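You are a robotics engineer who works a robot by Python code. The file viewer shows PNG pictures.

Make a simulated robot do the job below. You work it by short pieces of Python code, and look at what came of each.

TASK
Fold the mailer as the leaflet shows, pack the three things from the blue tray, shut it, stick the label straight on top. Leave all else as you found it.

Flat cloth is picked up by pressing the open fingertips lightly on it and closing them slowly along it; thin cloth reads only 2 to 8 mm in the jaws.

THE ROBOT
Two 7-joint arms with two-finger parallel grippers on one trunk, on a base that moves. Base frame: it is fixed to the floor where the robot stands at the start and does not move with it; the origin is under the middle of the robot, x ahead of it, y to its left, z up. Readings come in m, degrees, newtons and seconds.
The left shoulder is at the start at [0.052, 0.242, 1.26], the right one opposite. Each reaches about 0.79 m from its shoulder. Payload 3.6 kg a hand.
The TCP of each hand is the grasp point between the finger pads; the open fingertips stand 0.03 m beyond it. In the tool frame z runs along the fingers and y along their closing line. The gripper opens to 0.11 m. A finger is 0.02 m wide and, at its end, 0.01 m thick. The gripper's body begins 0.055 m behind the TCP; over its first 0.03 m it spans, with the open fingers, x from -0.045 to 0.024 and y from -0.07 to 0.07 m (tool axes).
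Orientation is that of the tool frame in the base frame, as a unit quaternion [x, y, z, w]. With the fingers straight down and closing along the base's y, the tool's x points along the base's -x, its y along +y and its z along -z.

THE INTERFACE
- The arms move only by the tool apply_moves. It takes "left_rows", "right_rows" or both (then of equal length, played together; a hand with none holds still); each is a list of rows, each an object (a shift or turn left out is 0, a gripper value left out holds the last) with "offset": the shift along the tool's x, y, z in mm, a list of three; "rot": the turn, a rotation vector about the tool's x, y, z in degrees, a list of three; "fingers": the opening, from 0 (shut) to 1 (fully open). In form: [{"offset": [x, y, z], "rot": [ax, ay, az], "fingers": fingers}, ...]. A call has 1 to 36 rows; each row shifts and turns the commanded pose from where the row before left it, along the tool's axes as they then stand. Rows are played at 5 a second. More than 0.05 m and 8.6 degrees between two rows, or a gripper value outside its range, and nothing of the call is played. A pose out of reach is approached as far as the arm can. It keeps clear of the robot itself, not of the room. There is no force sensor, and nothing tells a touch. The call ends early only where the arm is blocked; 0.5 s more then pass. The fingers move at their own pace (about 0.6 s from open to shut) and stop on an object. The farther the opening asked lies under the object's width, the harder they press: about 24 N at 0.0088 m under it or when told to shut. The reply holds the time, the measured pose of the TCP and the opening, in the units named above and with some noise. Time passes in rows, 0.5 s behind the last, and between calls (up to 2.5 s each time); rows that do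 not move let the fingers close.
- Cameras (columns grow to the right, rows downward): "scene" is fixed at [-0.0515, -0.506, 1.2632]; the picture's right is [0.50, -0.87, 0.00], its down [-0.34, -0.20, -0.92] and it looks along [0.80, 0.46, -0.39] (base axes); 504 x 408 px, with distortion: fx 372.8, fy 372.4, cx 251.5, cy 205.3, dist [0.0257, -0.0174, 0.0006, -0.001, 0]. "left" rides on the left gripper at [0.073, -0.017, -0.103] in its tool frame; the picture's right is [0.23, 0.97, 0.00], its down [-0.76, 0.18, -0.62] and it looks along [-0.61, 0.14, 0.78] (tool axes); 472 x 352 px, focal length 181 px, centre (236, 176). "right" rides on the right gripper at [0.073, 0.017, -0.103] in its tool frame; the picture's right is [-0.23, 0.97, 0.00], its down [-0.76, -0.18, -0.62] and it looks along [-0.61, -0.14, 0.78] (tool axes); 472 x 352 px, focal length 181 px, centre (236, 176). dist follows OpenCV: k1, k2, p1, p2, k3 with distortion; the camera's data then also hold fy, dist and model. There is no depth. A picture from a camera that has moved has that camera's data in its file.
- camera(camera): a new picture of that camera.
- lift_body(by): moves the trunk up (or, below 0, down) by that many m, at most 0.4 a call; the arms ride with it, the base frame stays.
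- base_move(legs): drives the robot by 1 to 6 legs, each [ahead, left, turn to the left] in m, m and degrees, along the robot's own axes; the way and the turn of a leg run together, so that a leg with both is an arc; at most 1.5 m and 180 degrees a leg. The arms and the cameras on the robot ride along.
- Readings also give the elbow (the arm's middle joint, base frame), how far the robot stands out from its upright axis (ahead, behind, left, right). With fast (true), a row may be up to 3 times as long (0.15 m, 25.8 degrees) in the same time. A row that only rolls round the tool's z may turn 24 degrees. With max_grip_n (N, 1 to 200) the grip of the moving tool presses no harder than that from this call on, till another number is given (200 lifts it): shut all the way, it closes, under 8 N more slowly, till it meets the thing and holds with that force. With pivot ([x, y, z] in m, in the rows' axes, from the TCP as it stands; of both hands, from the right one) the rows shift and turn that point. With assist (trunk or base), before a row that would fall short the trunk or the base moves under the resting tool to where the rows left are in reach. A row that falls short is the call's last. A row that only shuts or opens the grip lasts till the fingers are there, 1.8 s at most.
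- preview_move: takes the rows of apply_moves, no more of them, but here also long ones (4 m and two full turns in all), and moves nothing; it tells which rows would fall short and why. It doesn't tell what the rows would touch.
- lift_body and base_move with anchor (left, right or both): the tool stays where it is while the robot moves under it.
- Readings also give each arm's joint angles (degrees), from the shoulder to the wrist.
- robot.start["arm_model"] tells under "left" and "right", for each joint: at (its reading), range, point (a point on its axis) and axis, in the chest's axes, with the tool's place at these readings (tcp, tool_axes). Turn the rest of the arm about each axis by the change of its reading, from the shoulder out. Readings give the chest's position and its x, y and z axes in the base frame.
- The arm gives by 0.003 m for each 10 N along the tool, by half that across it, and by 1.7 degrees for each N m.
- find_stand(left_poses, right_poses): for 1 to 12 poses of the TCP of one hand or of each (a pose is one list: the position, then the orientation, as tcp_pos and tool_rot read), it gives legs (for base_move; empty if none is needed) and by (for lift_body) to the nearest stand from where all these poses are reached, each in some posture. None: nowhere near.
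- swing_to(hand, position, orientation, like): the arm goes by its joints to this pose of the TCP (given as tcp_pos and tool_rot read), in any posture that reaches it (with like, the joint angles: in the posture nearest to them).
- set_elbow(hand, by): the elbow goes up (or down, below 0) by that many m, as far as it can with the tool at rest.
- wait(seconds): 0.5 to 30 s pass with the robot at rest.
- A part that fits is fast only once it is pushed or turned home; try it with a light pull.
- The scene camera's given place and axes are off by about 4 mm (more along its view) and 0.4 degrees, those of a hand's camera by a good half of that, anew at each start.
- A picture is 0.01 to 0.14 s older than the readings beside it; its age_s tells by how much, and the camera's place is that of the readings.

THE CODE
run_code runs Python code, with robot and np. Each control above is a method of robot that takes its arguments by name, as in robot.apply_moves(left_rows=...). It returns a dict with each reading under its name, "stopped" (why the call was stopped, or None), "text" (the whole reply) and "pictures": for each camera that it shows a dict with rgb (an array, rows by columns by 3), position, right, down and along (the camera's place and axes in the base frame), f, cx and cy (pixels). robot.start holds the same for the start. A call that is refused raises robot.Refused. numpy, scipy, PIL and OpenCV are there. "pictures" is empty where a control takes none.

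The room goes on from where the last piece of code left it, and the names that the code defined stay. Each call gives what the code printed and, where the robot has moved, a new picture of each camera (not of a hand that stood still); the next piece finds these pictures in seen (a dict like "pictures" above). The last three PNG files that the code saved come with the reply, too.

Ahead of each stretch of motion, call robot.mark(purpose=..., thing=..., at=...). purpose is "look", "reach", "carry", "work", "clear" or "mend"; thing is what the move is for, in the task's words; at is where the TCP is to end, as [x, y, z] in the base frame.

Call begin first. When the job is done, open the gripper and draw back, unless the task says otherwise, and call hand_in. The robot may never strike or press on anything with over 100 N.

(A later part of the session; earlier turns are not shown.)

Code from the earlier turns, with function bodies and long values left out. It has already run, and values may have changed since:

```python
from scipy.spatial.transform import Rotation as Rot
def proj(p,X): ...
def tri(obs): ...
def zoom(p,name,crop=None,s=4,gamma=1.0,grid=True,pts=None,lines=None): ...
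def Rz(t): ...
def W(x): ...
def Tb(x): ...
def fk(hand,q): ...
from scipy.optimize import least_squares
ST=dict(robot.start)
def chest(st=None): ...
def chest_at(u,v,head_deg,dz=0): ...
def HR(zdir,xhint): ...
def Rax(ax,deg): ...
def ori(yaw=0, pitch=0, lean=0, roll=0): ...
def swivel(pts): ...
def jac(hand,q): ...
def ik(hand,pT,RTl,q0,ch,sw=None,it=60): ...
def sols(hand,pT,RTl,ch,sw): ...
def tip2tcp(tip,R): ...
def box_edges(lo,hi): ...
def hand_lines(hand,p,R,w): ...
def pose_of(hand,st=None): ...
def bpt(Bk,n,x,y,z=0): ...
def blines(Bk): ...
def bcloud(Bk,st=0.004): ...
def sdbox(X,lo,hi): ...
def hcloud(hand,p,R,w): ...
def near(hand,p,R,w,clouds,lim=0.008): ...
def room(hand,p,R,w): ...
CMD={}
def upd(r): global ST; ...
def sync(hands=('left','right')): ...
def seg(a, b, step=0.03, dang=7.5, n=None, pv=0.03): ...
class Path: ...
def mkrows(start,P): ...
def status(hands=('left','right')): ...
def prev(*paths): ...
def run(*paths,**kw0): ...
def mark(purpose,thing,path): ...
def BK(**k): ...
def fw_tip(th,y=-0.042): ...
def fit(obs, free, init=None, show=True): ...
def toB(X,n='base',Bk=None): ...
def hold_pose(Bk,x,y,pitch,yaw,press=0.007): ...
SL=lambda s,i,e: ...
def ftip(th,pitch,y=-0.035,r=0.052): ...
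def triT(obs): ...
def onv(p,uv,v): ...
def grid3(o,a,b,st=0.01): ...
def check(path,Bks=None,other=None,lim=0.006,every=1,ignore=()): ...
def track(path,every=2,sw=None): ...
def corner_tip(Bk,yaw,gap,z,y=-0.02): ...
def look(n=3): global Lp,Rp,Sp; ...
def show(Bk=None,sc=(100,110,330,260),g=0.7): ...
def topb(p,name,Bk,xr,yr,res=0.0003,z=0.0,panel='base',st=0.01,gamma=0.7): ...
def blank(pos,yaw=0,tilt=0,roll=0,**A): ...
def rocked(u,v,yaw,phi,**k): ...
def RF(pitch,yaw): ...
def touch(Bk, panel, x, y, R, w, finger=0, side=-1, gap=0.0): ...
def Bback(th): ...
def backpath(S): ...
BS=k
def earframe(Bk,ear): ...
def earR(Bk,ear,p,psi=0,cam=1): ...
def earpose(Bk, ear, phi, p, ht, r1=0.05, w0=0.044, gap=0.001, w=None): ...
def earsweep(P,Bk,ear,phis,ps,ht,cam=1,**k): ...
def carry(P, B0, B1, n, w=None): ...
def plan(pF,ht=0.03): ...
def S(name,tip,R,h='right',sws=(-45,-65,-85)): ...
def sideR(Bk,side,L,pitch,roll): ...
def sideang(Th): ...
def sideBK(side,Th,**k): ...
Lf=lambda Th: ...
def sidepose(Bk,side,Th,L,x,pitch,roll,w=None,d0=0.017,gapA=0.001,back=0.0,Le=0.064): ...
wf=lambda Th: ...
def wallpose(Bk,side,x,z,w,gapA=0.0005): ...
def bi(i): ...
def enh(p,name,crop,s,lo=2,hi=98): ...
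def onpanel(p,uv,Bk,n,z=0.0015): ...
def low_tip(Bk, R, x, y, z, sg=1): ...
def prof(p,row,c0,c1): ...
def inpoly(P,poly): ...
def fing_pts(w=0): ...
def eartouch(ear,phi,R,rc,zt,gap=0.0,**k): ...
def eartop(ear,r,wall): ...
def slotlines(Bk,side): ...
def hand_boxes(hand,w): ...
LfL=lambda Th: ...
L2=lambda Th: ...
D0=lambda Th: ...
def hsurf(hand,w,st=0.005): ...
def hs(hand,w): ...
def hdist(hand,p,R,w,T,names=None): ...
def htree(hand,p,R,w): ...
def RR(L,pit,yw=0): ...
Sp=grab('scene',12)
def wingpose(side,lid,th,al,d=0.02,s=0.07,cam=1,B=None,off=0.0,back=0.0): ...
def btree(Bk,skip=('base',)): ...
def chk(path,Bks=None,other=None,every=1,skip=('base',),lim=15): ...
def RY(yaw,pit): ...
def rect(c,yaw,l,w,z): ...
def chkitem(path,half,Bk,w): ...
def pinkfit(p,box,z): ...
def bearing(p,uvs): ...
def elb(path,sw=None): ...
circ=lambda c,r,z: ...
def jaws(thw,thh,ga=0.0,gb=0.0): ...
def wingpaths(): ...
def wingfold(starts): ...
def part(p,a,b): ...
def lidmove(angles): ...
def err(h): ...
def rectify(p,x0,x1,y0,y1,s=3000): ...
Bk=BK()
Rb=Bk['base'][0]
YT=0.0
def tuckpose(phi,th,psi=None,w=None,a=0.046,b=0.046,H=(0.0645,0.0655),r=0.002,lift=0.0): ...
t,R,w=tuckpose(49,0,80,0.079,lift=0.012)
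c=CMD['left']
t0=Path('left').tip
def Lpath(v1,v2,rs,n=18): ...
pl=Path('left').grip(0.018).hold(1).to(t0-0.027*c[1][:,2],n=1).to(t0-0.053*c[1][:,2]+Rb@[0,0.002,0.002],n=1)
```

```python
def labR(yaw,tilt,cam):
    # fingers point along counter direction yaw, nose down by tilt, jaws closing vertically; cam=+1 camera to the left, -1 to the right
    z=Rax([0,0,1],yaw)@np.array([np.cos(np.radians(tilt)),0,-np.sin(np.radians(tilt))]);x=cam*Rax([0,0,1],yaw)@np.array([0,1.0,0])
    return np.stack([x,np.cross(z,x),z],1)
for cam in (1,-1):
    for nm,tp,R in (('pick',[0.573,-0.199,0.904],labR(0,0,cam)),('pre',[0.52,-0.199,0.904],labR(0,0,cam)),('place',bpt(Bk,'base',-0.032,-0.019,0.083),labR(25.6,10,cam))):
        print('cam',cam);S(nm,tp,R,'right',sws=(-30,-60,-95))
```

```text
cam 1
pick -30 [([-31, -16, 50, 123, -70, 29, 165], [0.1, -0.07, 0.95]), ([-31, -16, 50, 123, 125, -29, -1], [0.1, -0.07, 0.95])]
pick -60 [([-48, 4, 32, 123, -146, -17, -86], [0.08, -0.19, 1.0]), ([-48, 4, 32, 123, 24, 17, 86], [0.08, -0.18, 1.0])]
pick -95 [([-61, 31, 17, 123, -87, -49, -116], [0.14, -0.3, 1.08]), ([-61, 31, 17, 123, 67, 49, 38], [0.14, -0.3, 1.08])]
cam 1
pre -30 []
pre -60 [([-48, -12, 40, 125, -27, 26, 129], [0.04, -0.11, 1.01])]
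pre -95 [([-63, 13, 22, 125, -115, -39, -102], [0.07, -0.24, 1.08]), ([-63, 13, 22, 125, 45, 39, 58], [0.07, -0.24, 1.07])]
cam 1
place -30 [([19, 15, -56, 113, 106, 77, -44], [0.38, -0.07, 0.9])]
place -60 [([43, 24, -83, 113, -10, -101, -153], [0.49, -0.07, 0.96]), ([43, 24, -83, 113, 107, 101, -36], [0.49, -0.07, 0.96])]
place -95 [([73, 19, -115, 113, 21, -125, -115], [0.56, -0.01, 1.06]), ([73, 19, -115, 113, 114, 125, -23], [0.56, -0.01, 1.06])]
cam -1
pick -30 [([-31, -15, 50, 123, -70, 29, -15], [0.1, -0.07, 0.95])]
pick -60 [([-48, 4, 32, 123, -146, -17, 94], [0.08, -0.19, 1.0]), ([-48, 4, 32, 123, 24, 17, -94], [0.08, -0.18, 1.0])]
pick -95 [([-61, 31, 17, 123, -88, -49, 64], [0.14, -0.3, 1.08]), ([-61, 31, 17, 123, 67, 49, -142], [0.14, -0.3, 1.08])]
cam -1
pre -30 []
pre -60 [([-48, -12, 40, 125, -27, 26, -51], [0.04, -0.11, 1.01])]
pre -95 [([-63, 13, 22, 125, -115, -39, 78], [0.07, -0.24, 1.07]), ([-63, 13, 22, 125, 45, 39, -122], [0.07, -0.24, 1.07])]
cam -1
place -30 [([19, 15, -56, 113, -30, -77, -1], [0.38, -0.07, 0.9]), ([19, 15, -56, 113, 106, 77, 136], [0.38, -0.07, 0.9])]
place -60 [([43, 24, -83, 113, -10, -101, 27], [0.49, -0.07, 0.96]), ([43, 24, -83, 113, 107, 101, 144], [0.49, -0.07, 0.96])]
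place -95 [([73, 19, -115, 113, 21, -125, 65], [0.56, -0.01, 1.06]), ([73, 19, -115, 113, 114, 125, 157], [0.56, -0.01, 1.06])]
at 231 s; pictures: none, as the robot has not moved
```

```python
pl=Path('left')
for ph,th in ((48.5,0),(48.5,10),(49,20)):
    t,R,w=tuckpose(ph,th,80,0.079);pl.to(t,R,w,n=1)
c=CMD['right'];t0=Path('right').tip
pr=Path('right').hold(3).to(d=[0,0,0.002],w=0.018,n=1).hold(1).to(t0-0.027*c[1][:,2]+[0,0,0.002],n=1).to(t0-0.054*c[1][:,2]+Rb@[0,-0.002,0.004],n=1)
pr.via([t0-0.07*c[1][:,2]+Rb@[0,-0.015,0.008],t0-0.075*c[1][:,2]+Rb@[0,-0.06,0.015]],n=3)
chk(pr,BK(tuck=20),pl,lim=20);track(pr);prev(pl,pr)
TS=[(49,30,80),(49,40,80),(49,51,80),(49,62,None),(50,71,None),(51,80,None),(52,88,None),(53,96,None),(54.5,103,None),(56,108,None)]
def tuckpath(start,TS):
    p=Path('left',start);wl=start[2]
    for ph,th,ps in TS:
        t,R,w=tuckpose(ph,th,ps,0.079)
        if ps is None: w-=np.interp(th,[62,80,108],[0.003,0.005,0.0065])
        if abs(w-wl)<0.0032: w=wl
        p.to(t,R,w,n=1);wl=w
    return p
p2=tuckpath(pl.cur,TS);print([round(p[2],4) for p in p2.P])
chk(p2,lambda i:BK(lid=TS[i][0],tuck=TS[i][1]),Path('right',pr.cur),skip=('base','lid','tuck'),lim=30)
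pa=Path('left');pa.P=pl.P+p2.P;track(pa)
```

```text
right 0 ['tipp-WR 1', 'table 12']
  right 1 ['tipp-WR 1', 'table 12']
  right 2 ['tipp-WR 1', 'table 12']
  right 3 ['finm-WR 5', 'table 14']
  right 4 ['finm-WR 5', 'table 14']
  right 5 ['tipm-WR 6']
  right 6 ['tipm-WR 15']
right ik err 0.000 min [  72.   31. -119.  114.    8. -134.  156.] max [  74.   44. -114.  133.   20. -117.  166.] end [  72.   44. -119.  133.    8. -126.  159.] elbow vmax -0.069 zmin 1.073
left 3 every row is in reach
right 10 every row is in reach
[0.079, 0.079, 0.079, np.float64(0.0755), np.float64(0.071), np.float64(0.066), np.float64(0.0616), np.float64(0.0569), np.float64(0.0525), np.float64(0.0492)]
  left 8 ['tipm-F 28']
  left 9 ['tipm-F 24']
left ik err 0.000 min [  93.   -4.  -96.   52.   96. -119.    7.] max [101.   6. -91.  90. 142. -99.  27.] end [ 93.   6. -96.  90.  96. -99.  27.] elbow vmax 0.524 zmin 1.171
at 231 s; pictures: scene
```

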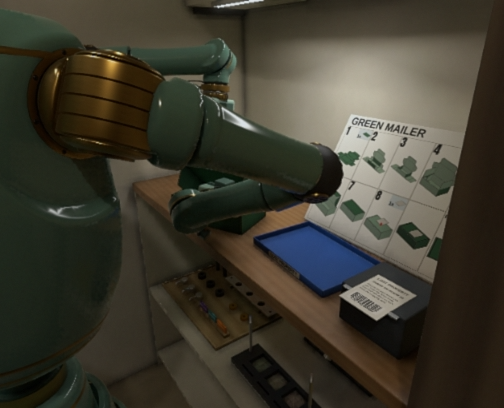

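```python
mark('work','tuck flap of the lid',pl);run(pl,pr)
look(4);show(BK(tuck=20),sc=(130,100,300,245))
```

```text
left tip [0.5992 0.3241 0.9911] err mm [ 0.3 -0.2  1.7] rot [-0.  -0.1  0.1] w 0.0793 q [  99   -2  -91   58  140 -116   10] elb [0.379 0.482 1.206] sw 96
right tip [0.6234 0.1668 0.9513] err mm [ 0.8 -1.6  0.9] rot [ 0.5 -0.   0.1] w 0.0182 q [  66   47 -112  133    1 -121  152] elb [ 0.547 -0.16   1.066] sw -93
at 233 s; pictures: scene, right, left, a.png, b.png, c.png
```

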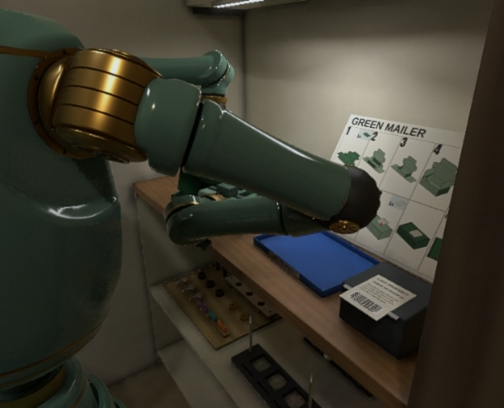

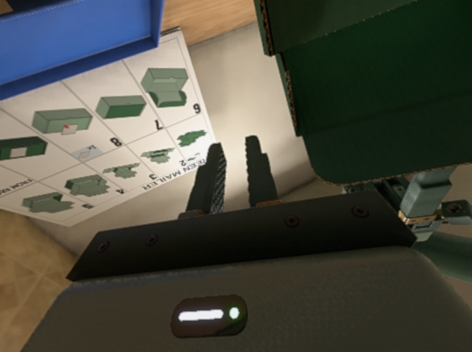

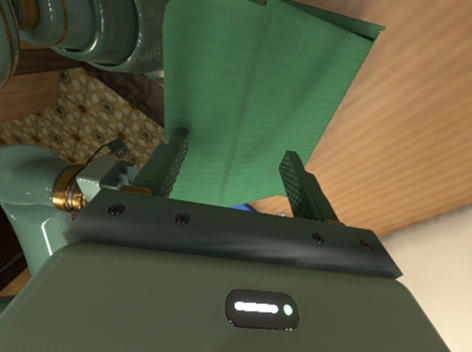

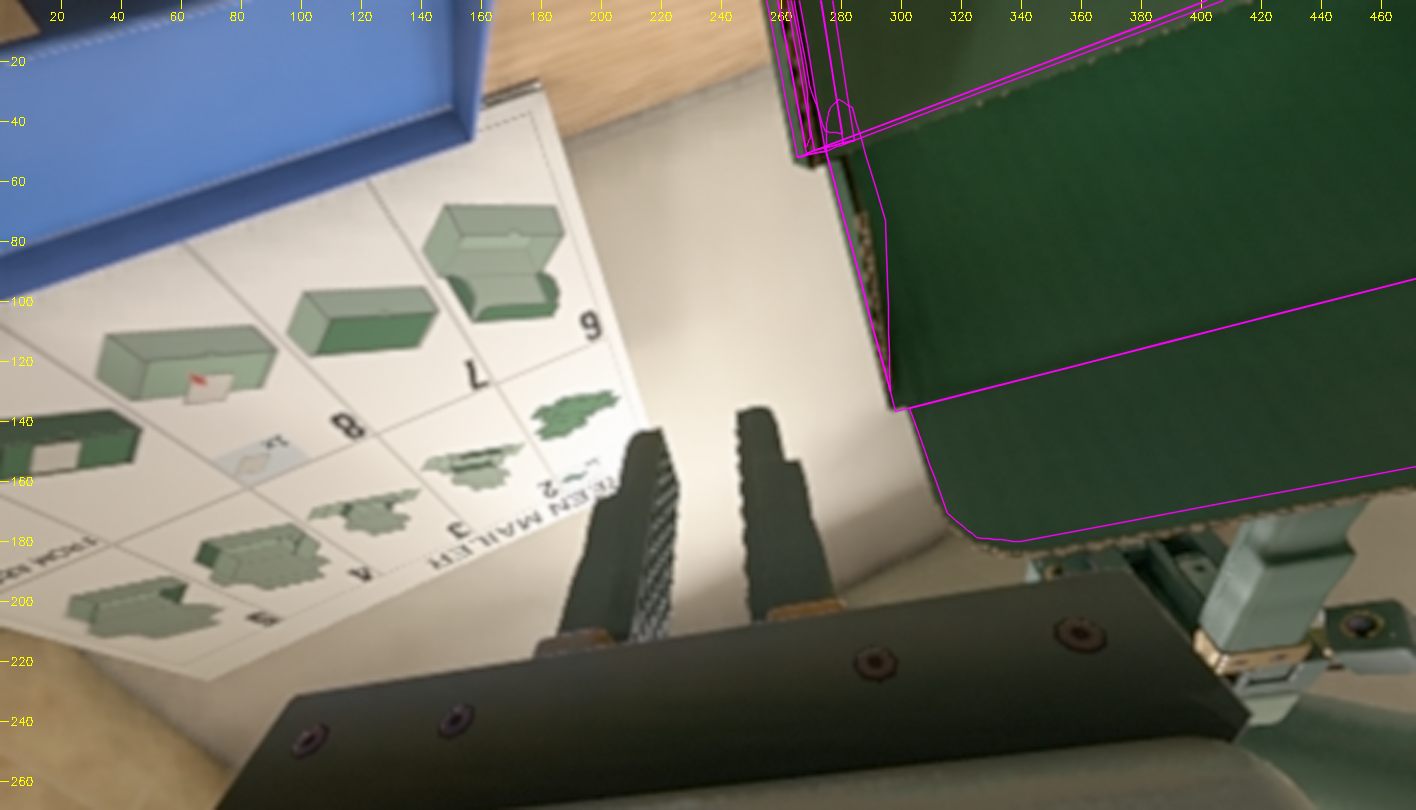

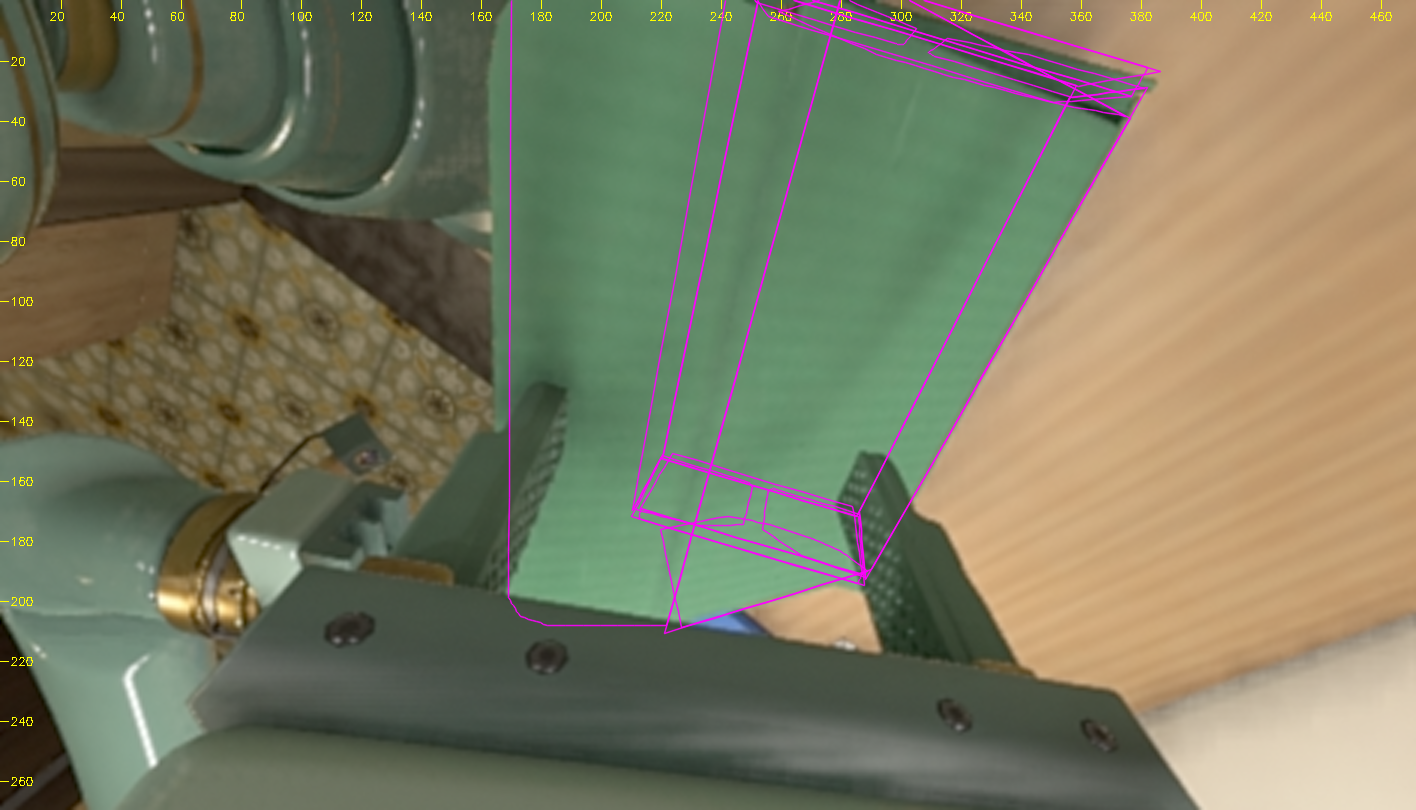

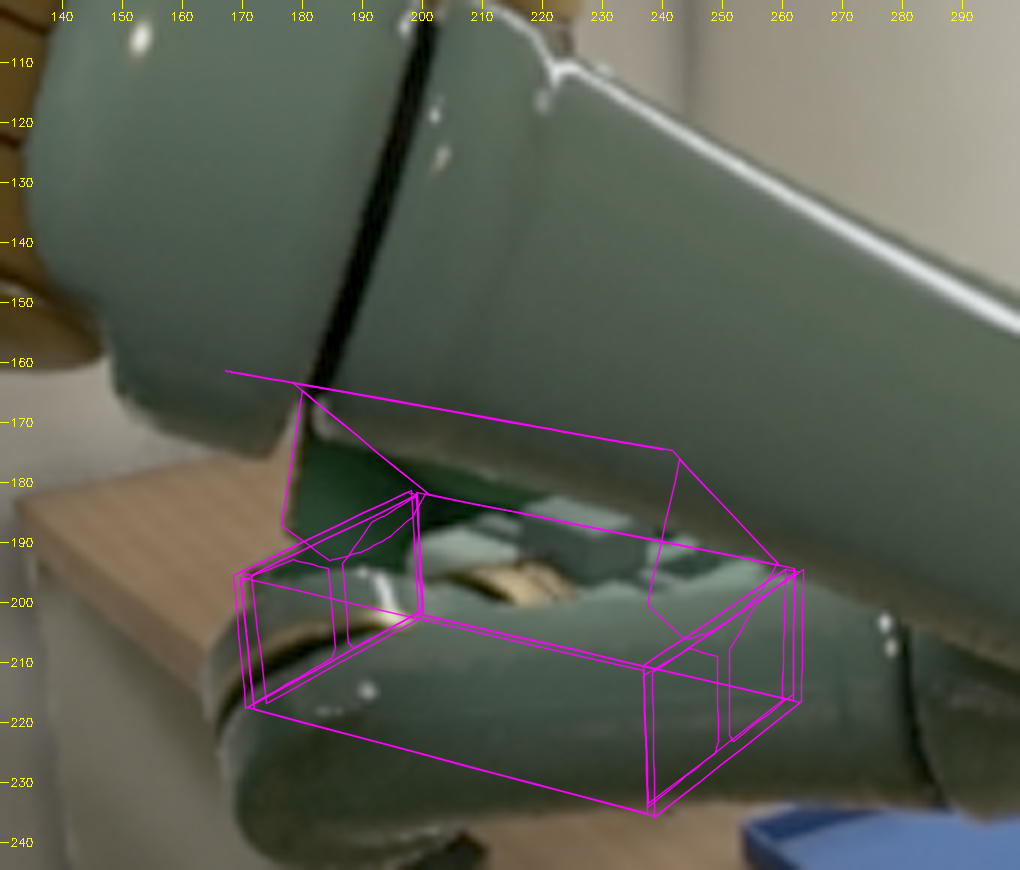

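```python
p2=tuckpath(tuple(CMD['left']),TS)
mark('work','tuck flap of the lid',p2);run(part(p2,0,7))
look(3);show(BK(lid=52,tuck=88),sc=(130,100,300,245))
```

```text
left tip [0.5978 0.3259 0.9423] err mm [-1.1  1.7  0.7] rot [-0.1  0.  -0.1] w 0.0612 q [  96    4  -95   78  115 -100   16] elb [0.368 0.518 1.188] sw 98
at 235 s; pictures: scene, left, a.png, b.png, c.png
```

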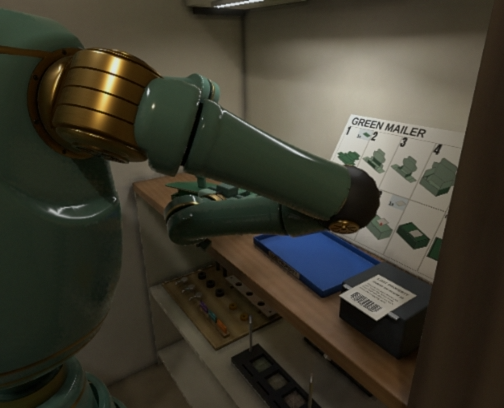

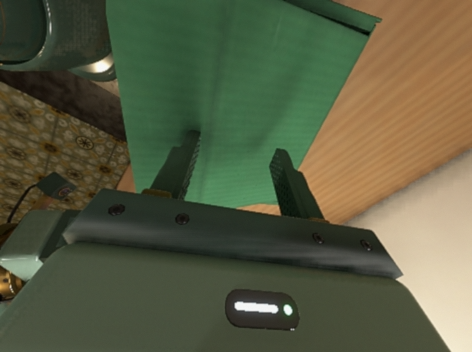

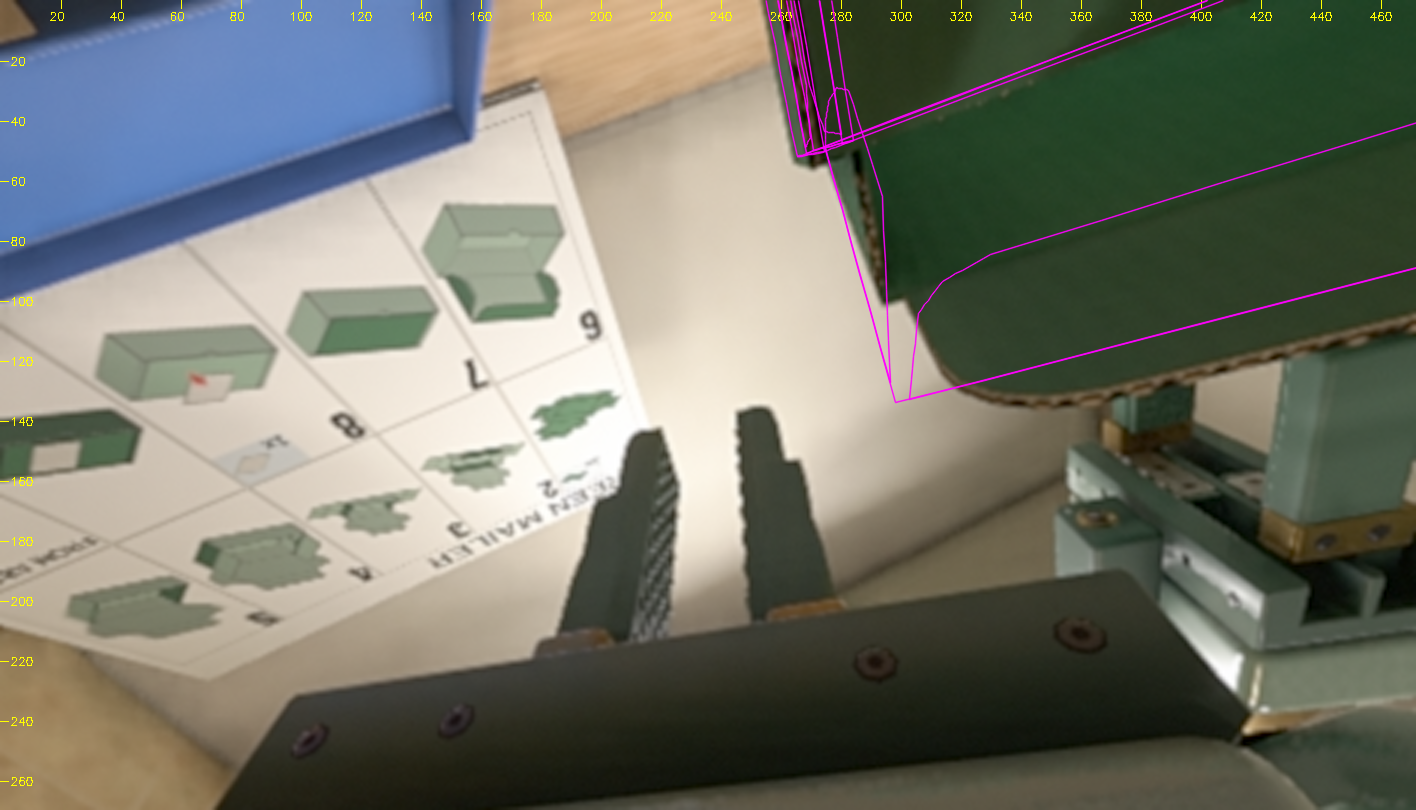

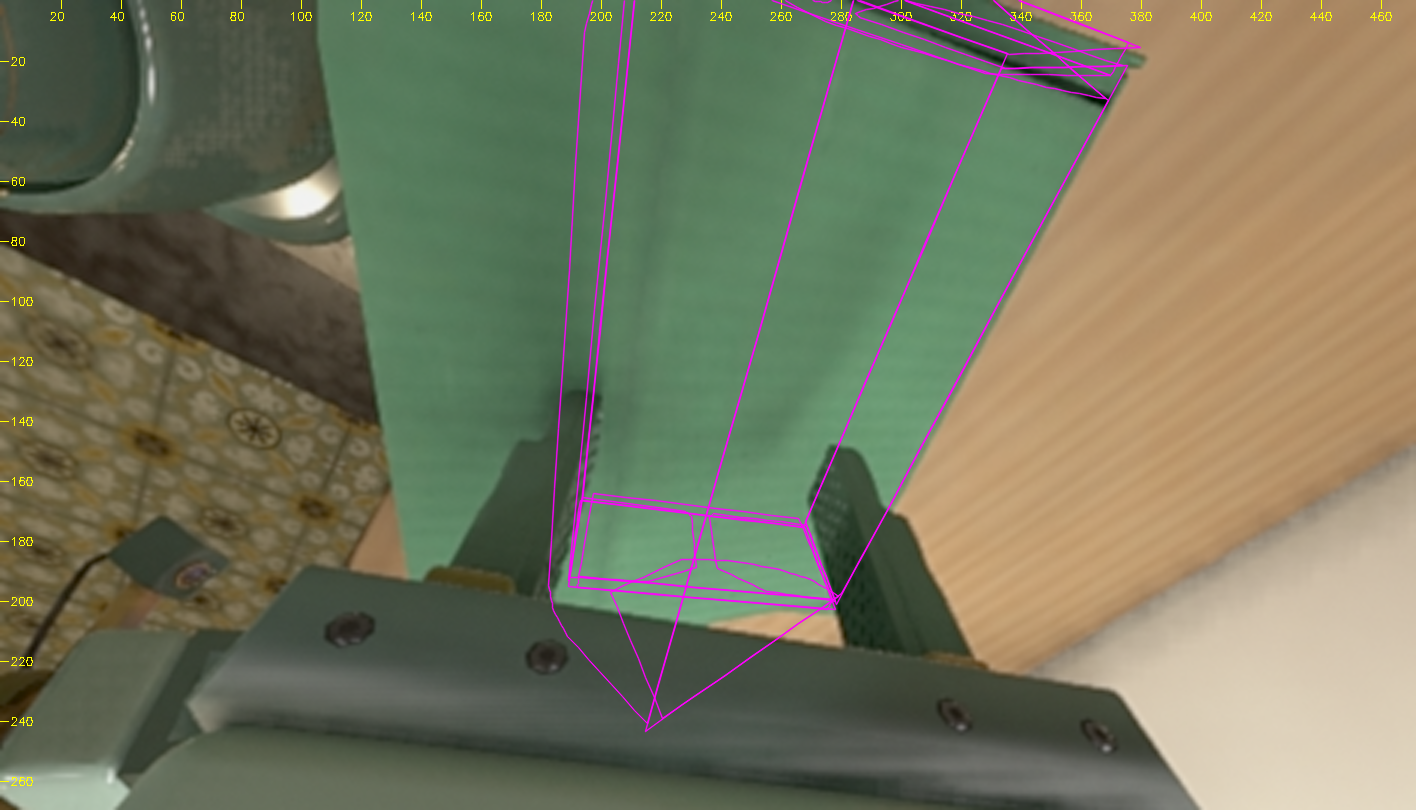

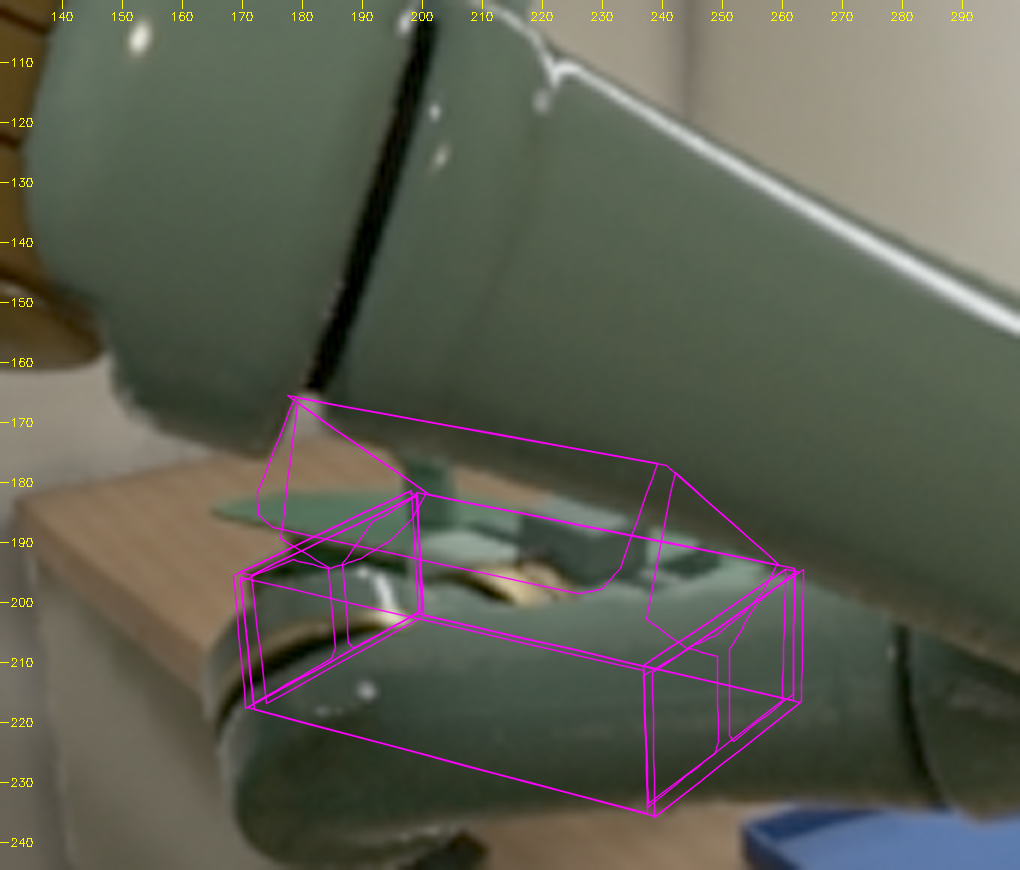

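```python
zoom(Rp,'a.png',(250,0,472,160),6,0.5);zoom(Lp,'b.png',(90,0,400,215),4,0.6)
for ph,th in ((70,10),(73,10),(73,5),(76,5)):
    Bq=BK(lid=ph,tuck=th);print(ph,th,proj(Rp,W(bpt(Bq,'lid',0.124,-0.0975)))[0].round(1),proj(Rp,W(bpt(Bq,'tuck',0.06,-0.078)))[0].round(1),proj(Rp,W(bpt(Bq,'tuck',0.06,0.0)))[0].round(1),proj(Lp,W(bpt(Bq,'tuck',0.06,0.0,-0.0015)))[0].round(1),proj(Lp,W(bpt(Bq,'lid',0.124,0.0,-0.0015)))[0].round(1))
```

```text
70 10 [297.  104.4] [355.4 136.6] [544.   91.8] [125.7 136.8] [210.1 142.3]
73 10 [296.5  97.2] [358.1 122.3] [564.3  69.9] [126.4 130.4] [207.7 138.3]
73 5 [296.5  97.2] [357.  130.9] [554.2  82.7] [125.3 133.8] [207.7 138.3]
76 5 [295.8  89.4] [359.7 115.3] [575.7  58.7] [126.4 127.6] [205.7 134.5]
at 235 s; pictures: a.png, b.png
```

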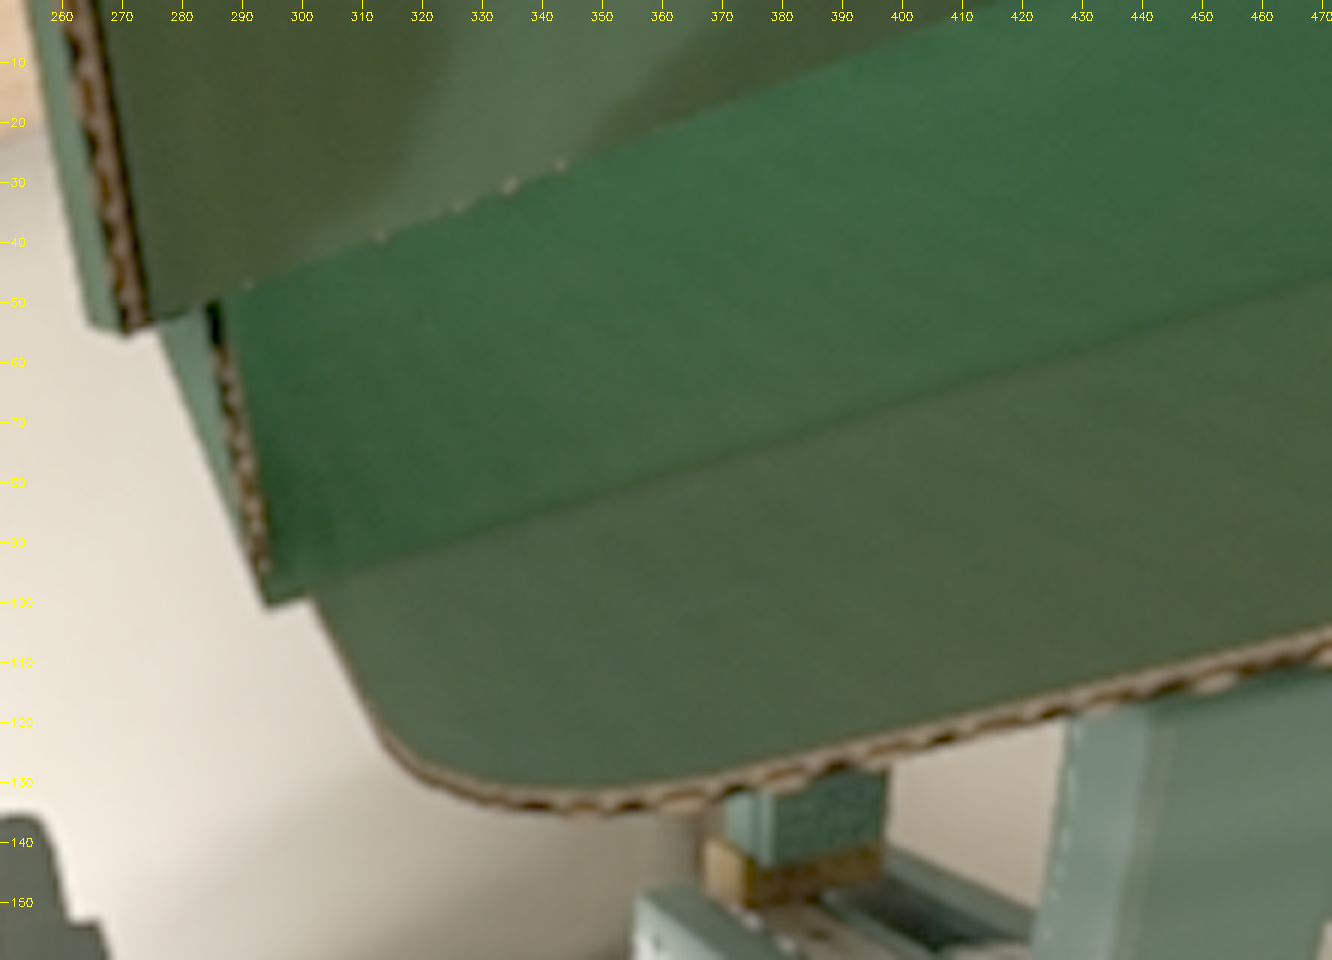

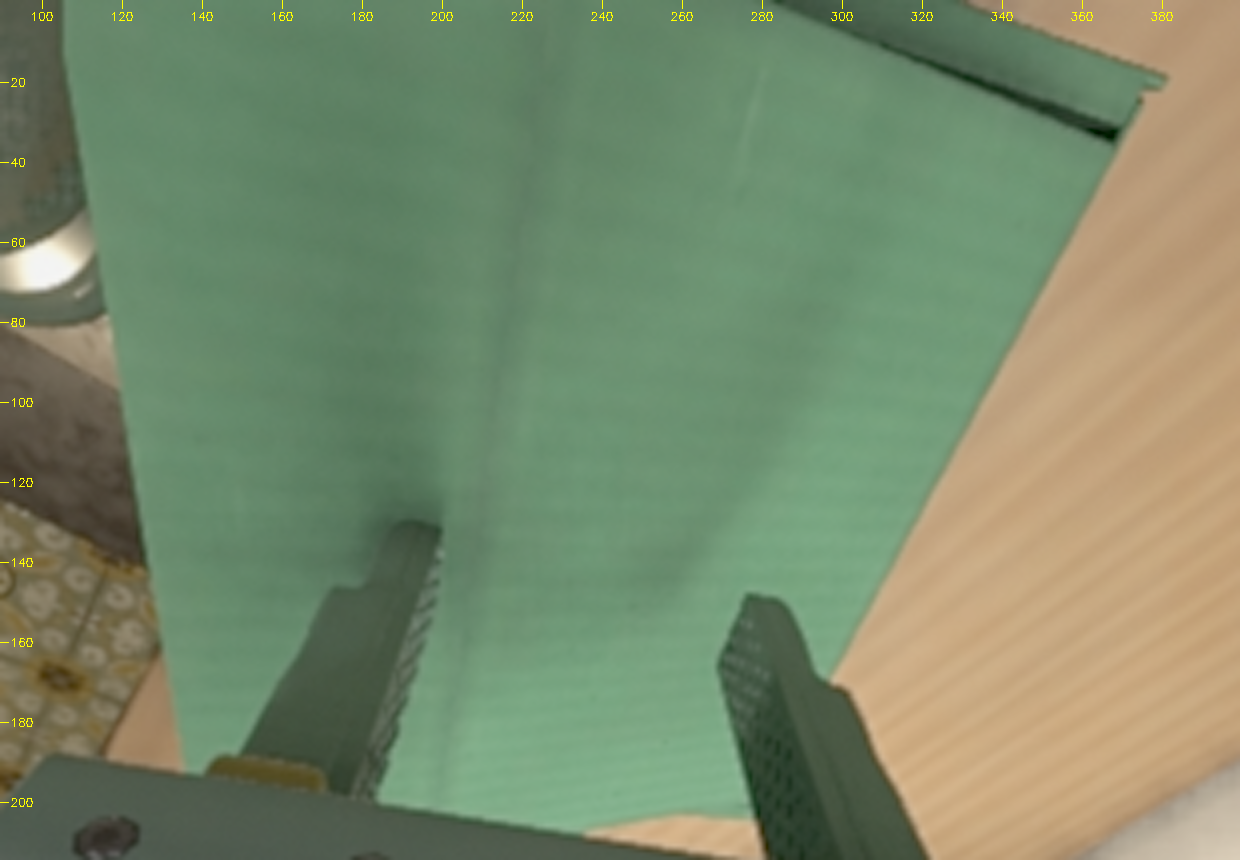

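```python
BS.update(lid=71.5,tuck=9,WL=88,WR=88);Bk=BK()
RH=sideR(Bk,'R',16,33,0);print((Rb.T@RH).round(2))
sgn=np.sign((Rb.T@RH)[1,1]);fc=bpt(Bk,'base',-0.018,-0.1083,0.0735);th_=fc-sgn*RH[:,1]*0.06
cs=[toB(fc+RH@np.array([a*0.01,b*0.005,0]),'base',Bk).round(4) for a in(-1,1) for b in (-1,1)];print(cs)
t0=Path('right').tip
pr=Path('right').via([t0+Rb@[0.02,-0.025,0.0],th_+Rb@[0,-0.012,0.025],th_+[0,0,0.004]],RH,0.11,n=8,rs=(0,0.9))
YT=-0.05
def hookpose(phi,th,psi,dl=0.008,w=0.11,H=(0.0645,0.0655),gap=0.0):
    f,t=np.radians(phi),np.radians(phi+th);E=np.array(H)+0.124*np.array([-np.sin(f),np.cos(f)])+0.06*np.array([-np.sin(t),np.cos(t)])+0.0015*np.array([np.cos(t),np.sin(t)])
    ps=np.radians(psi);h=np.array([np.cos(ps),np.sin(ps)]);j=np.array([np.sin(ps),-np.cos(ps)]);c=E+(w/2-gap)*j-dl*h
    z=-np.array([h[0],0,h[1]]);x=np.array([0,1.0,0]);return bpt(Bk,'base',c[0],YT,c[1]),Rb@np.stack([x,np.cross(z,x),z],1),w
tH,RHk,_=hookpose(60,9,85,dl=-0.006,gap=0.012);print(toB(tH,'base',Bk))
tl=Path('left').tip
pl=Path('left').hold(5).via([tl+Rb@[0,-0.015,0.04],tH],RHk,0.11,n=5)
chk(pr,Bk,pl,lim=20);print('lid up');chk(part(pr,7,8),BK(lid=50,tuck=60),None,lim=20)
pr2=Path('right',pr.cur).to(d=[0,0,-0.019],n=2);pa=Path('right');pa.P=pr.P+pr2.P;pa.cur=pr2.cur;track(pa);elb(pa);prev(pl,pa)
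HS_=[(62,9,85),(60,20,87),(58,33,90),(56.5,46,93),(55,59,95),(54,72,96),(53,84,97),(52.5,95,98),(52,104,99)]
p3=Path('left',pl.cur)
for a in HS_: p3.to(*hookpose(*a),n=1)
chk(p3,lambda i:BK(lid=HS_[i][0],tuck=HS_[i][1]),Path('right',pr.cur),skip=('base','tuck'),lim=22);pb=Path('left');pb.P=pl.P+p3.P;track(pb)
```

```text
[[-0.84 -0.15  0.52]
 [ 0.    0.96  0.28]
 [-0.54  0.23 -0.81]]
[array([-0.0089, -0.1131,  0.0778]), array([-0.0104, -0.1035,  0.0801]), array([-0.0256, -0.1131,  0.0669]), array([-0.0271, -0.1035,  0.0692])]
[-0.055  -0.05    0.1526]
  right 6 ['tipp-WR 13']
  right 7 ['tipp-WR 5']
lid up
  right 0 ['tipp-WR 4']
right ik err 0.000 min [  67.   52. -107.  113.    4. -107.   81.] max [ 82.  62. -94. 136.  64. -54. 142.] end [ 78.  57. -94. 113.  62. -54.  81.] elbow vmax -0.184 zmin 1.083
elbow vmin [ 0.537 -0.223  1.127] end q [ 78.  57. -94. 113.  62. -54.  81.] 0.0002
left 10 every row is in reach
right 10 every row is in reach
  left 2 ['tipp-lid 20']
  left 3 ['tipp-lid 17']
  left 4 ['tipp-lid 14']
  left 5 ['tipp-lid 11']
  left 6 ['tipp-lid 11']
  left 7 ['tipp-lid 13']
  left 8 ['tipm-F 13']
left ik err 0.000 min [  94.   -8.  -96.   59.  110. -109.   10.] max [100.   4. -92.  78. 131. -96.  16.] end [ 94.  -8. -96.  61. 110. -96.  10.] elbow vmax 0.512 zmin 1.173
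at 235 s; pictures: scene
```

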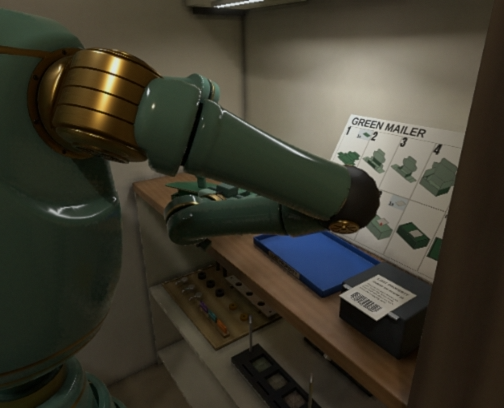

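```python
pl=Path('left').hold(7).via([tl+Rb@[0,-0.015,0.04],tH],RHk,0.11,n=5)
mark('mend','tuck flap of the lid',pl);run(pl,pa)
look(3);show(BK(lid=62),sc=(130,100,300,245))
pR,RRm=pose_of('right');ft=pR+0.03*RRm[:,2]+sgn*RRm[:,1]*(ST['right_width']/2+0.005);print([toB(ft+RRm@np.array([a*0.01,b*0.005,0]),'base',Bk).round(4) for a in(-1,1) for b in (-1,1)])
```

```text
left tip [0.597  0.2695 0.9846] err mm [-0.8  1.1  1. ] rot [-0.1 -0.2 -0. ] w 0.1101 q [ 100   -7  -92   62  133 -109   15] elb [0.383 0.457 1.208] sw 98
right tip [0.6906 0.1861 0.8855] err mm [1.2 2.4 9.8] rot [ 2.8  0.5 -0.1] w 0.1079 q [ 102   53 -124  114   53  -38   94] elb [ 0.575 -0.173  1.2  ] sw -110
[array([-0.0067, -0.1134,  0.0748]), array([-0.0083, -0.1039,  0.0776]), array([-0.0234, -0.1128,  0.0637]), array([-0.0249, -0.1033,  0.0665])]
at 238 s; pictures: scene, right, left, a.png, b.png, c.png
```

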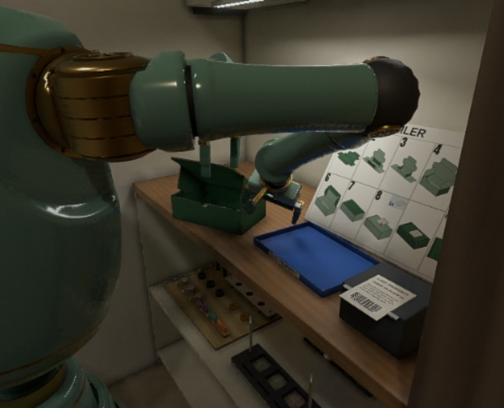

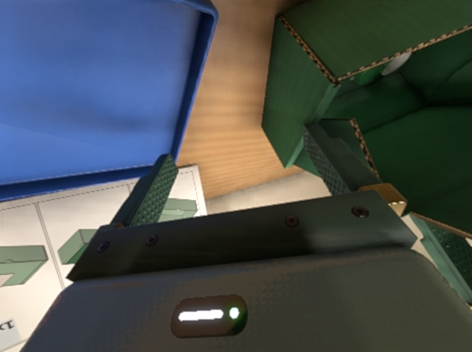

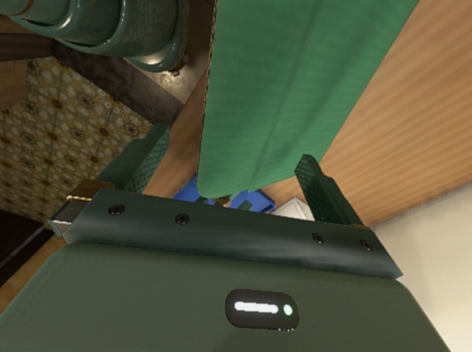

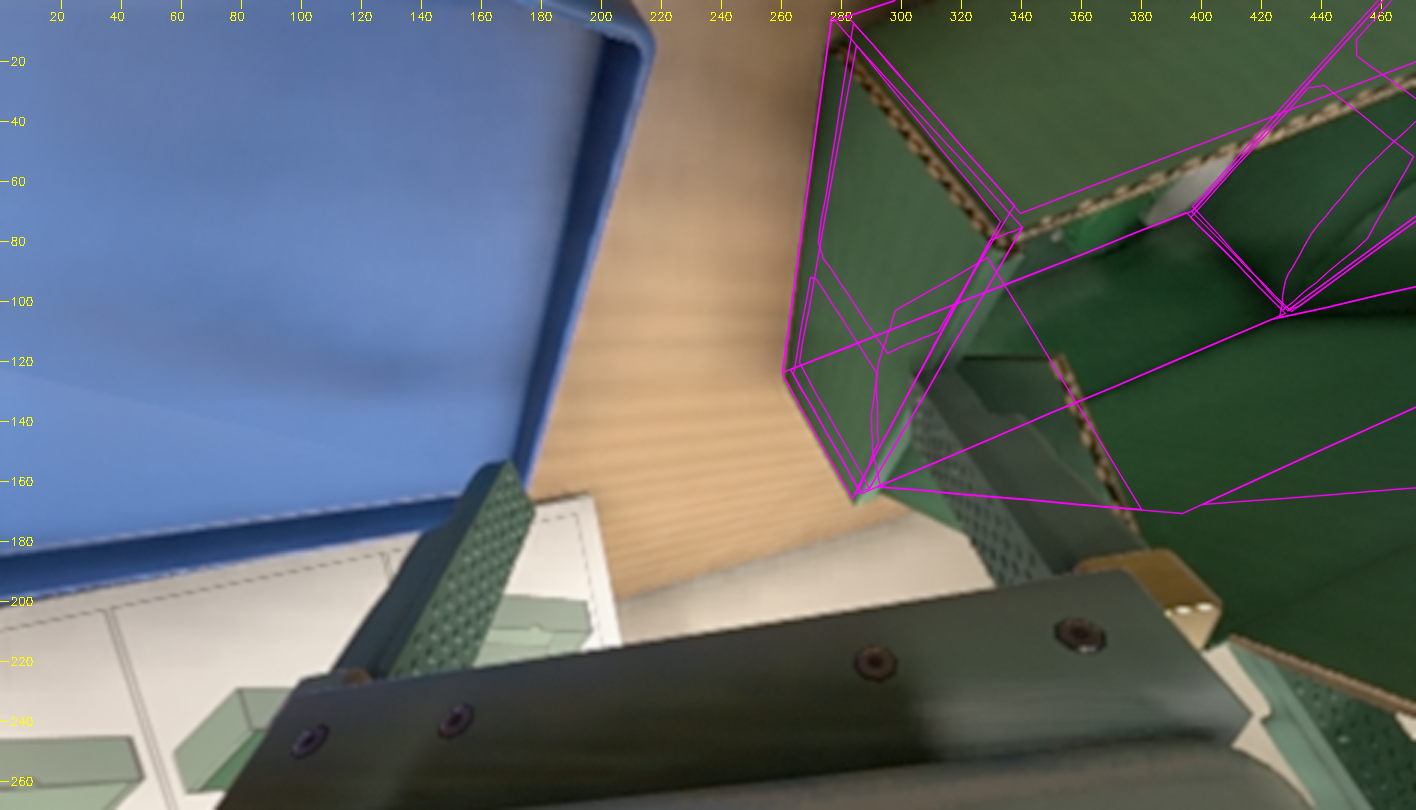

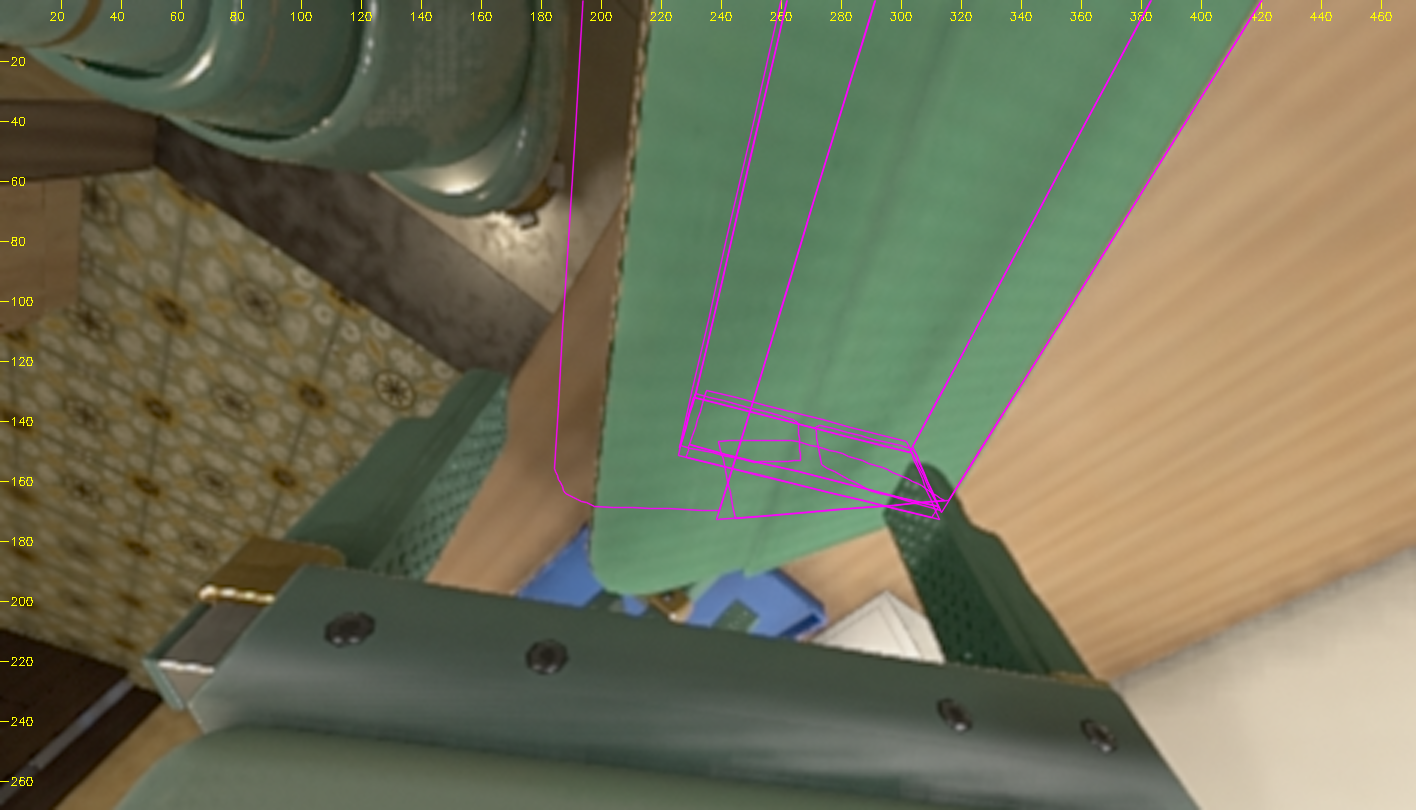

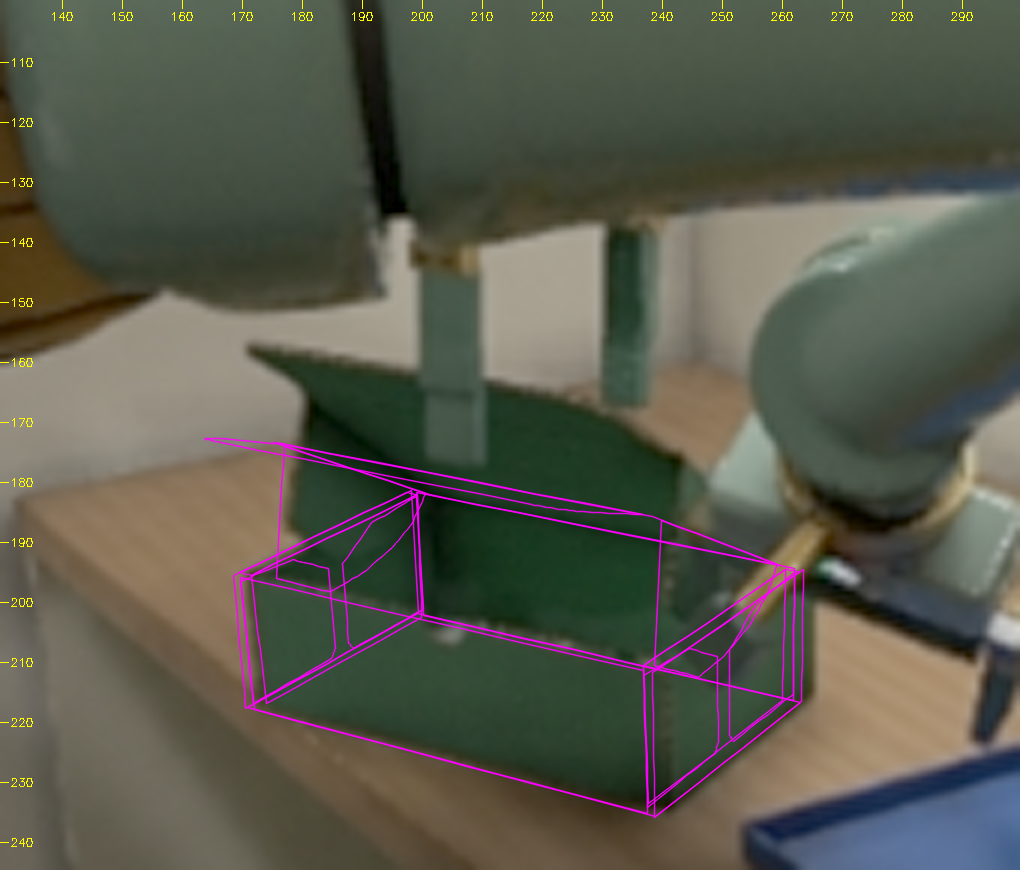

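```python
def linefit(items,free,init):
    base={**BS,**init}
    def f(x):
        k=dict(base);k['pos']=list(base['pos'])
        for n,v in zip(free,x):
            if n=='dx': k['pos']=list(np.array(base['pos'])+Rb@[v/1000,0,0])
            else: k[n]=v
        B=blank(**k);r=[]
        for p,uvs,pan,a,b in items:
            A,Bb=proj(p,np.array([W(bpt(B,pan,*a)),W(bpt(B,pan,*b))]));d=(Bb-A)/np.linalg.norm(Bb-A)
            r+=[d[0]*(uv[1]-A[1])-d[1]*(uv[0]-A[0]) for uv in uvs]
        return np.array(r)
    s=least_squares(f,[base.get(n,0.) for n in free]);print(dict(zip(free,s.x.round(1).tolist())),s.fun.round(1));return s.x
items=[(Lp,[(215,2),(199.5,150)],'tuck',(0.06,-0.07,0),(0.06,0.0,0)),(Lp,[(317,3),(254,178)],'lid',(0.124,-0.07,-0.0015),(0.124,0.0,-0.0015)),
 (Lp,[(417,3),(320,160)],'lid',(0,-0.07,-0.0015),(0,0.0,-0.0015)),(Lp,[(249,191.5),(292,178)],'lid',(0.0,-0.0975,-0.0015),(0.124,-0.0975,-0.0015)),
 (Rp,[(412,212),(470,235)],'tuck',(0.0,-0.093,0),(0.046,-0.093,0)),(Rp,[(351,119),(378,172)],'WR',(0.058,0.097,0),(0.0,0.116,0)),(Sp,[(180,158.5),(220,164)],'tuck',(0.06,-0.07,0),(0.06,0.07,0))]
linefit(items,['lid','tuck'],{'lid':50});linefit(items,['lid','tuck','dx'],{'lid':50})
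zoom(Lp,'a.png',(140,0,440,215),4,0.6,lines=blines(BK(lid=49,tuck=7)));zoom(Rp,'b.png',(250,0,472,260),4,0.5,lines=blines(BK(lid=49,tuck=7)))
```

```text
{'lid': 50.3, 'tuck': 5.6} [-4.9 -1.5 -5.4 -1.  -2.6 -0.9 -1.9 -2.7  2.8  5.4 -0.  -5.1  0.6  2. ]
{'lid': 49.1, 'tuck': 5.3, 'dx': -3.1} [-2.2  0.2 -3.6 -0.   0.8  1.2 -1.4 -3.2  1.6  2.9  4.4 -1.8 -0.6  0.7]
at 238 s; pictures: a.png, b.png
```

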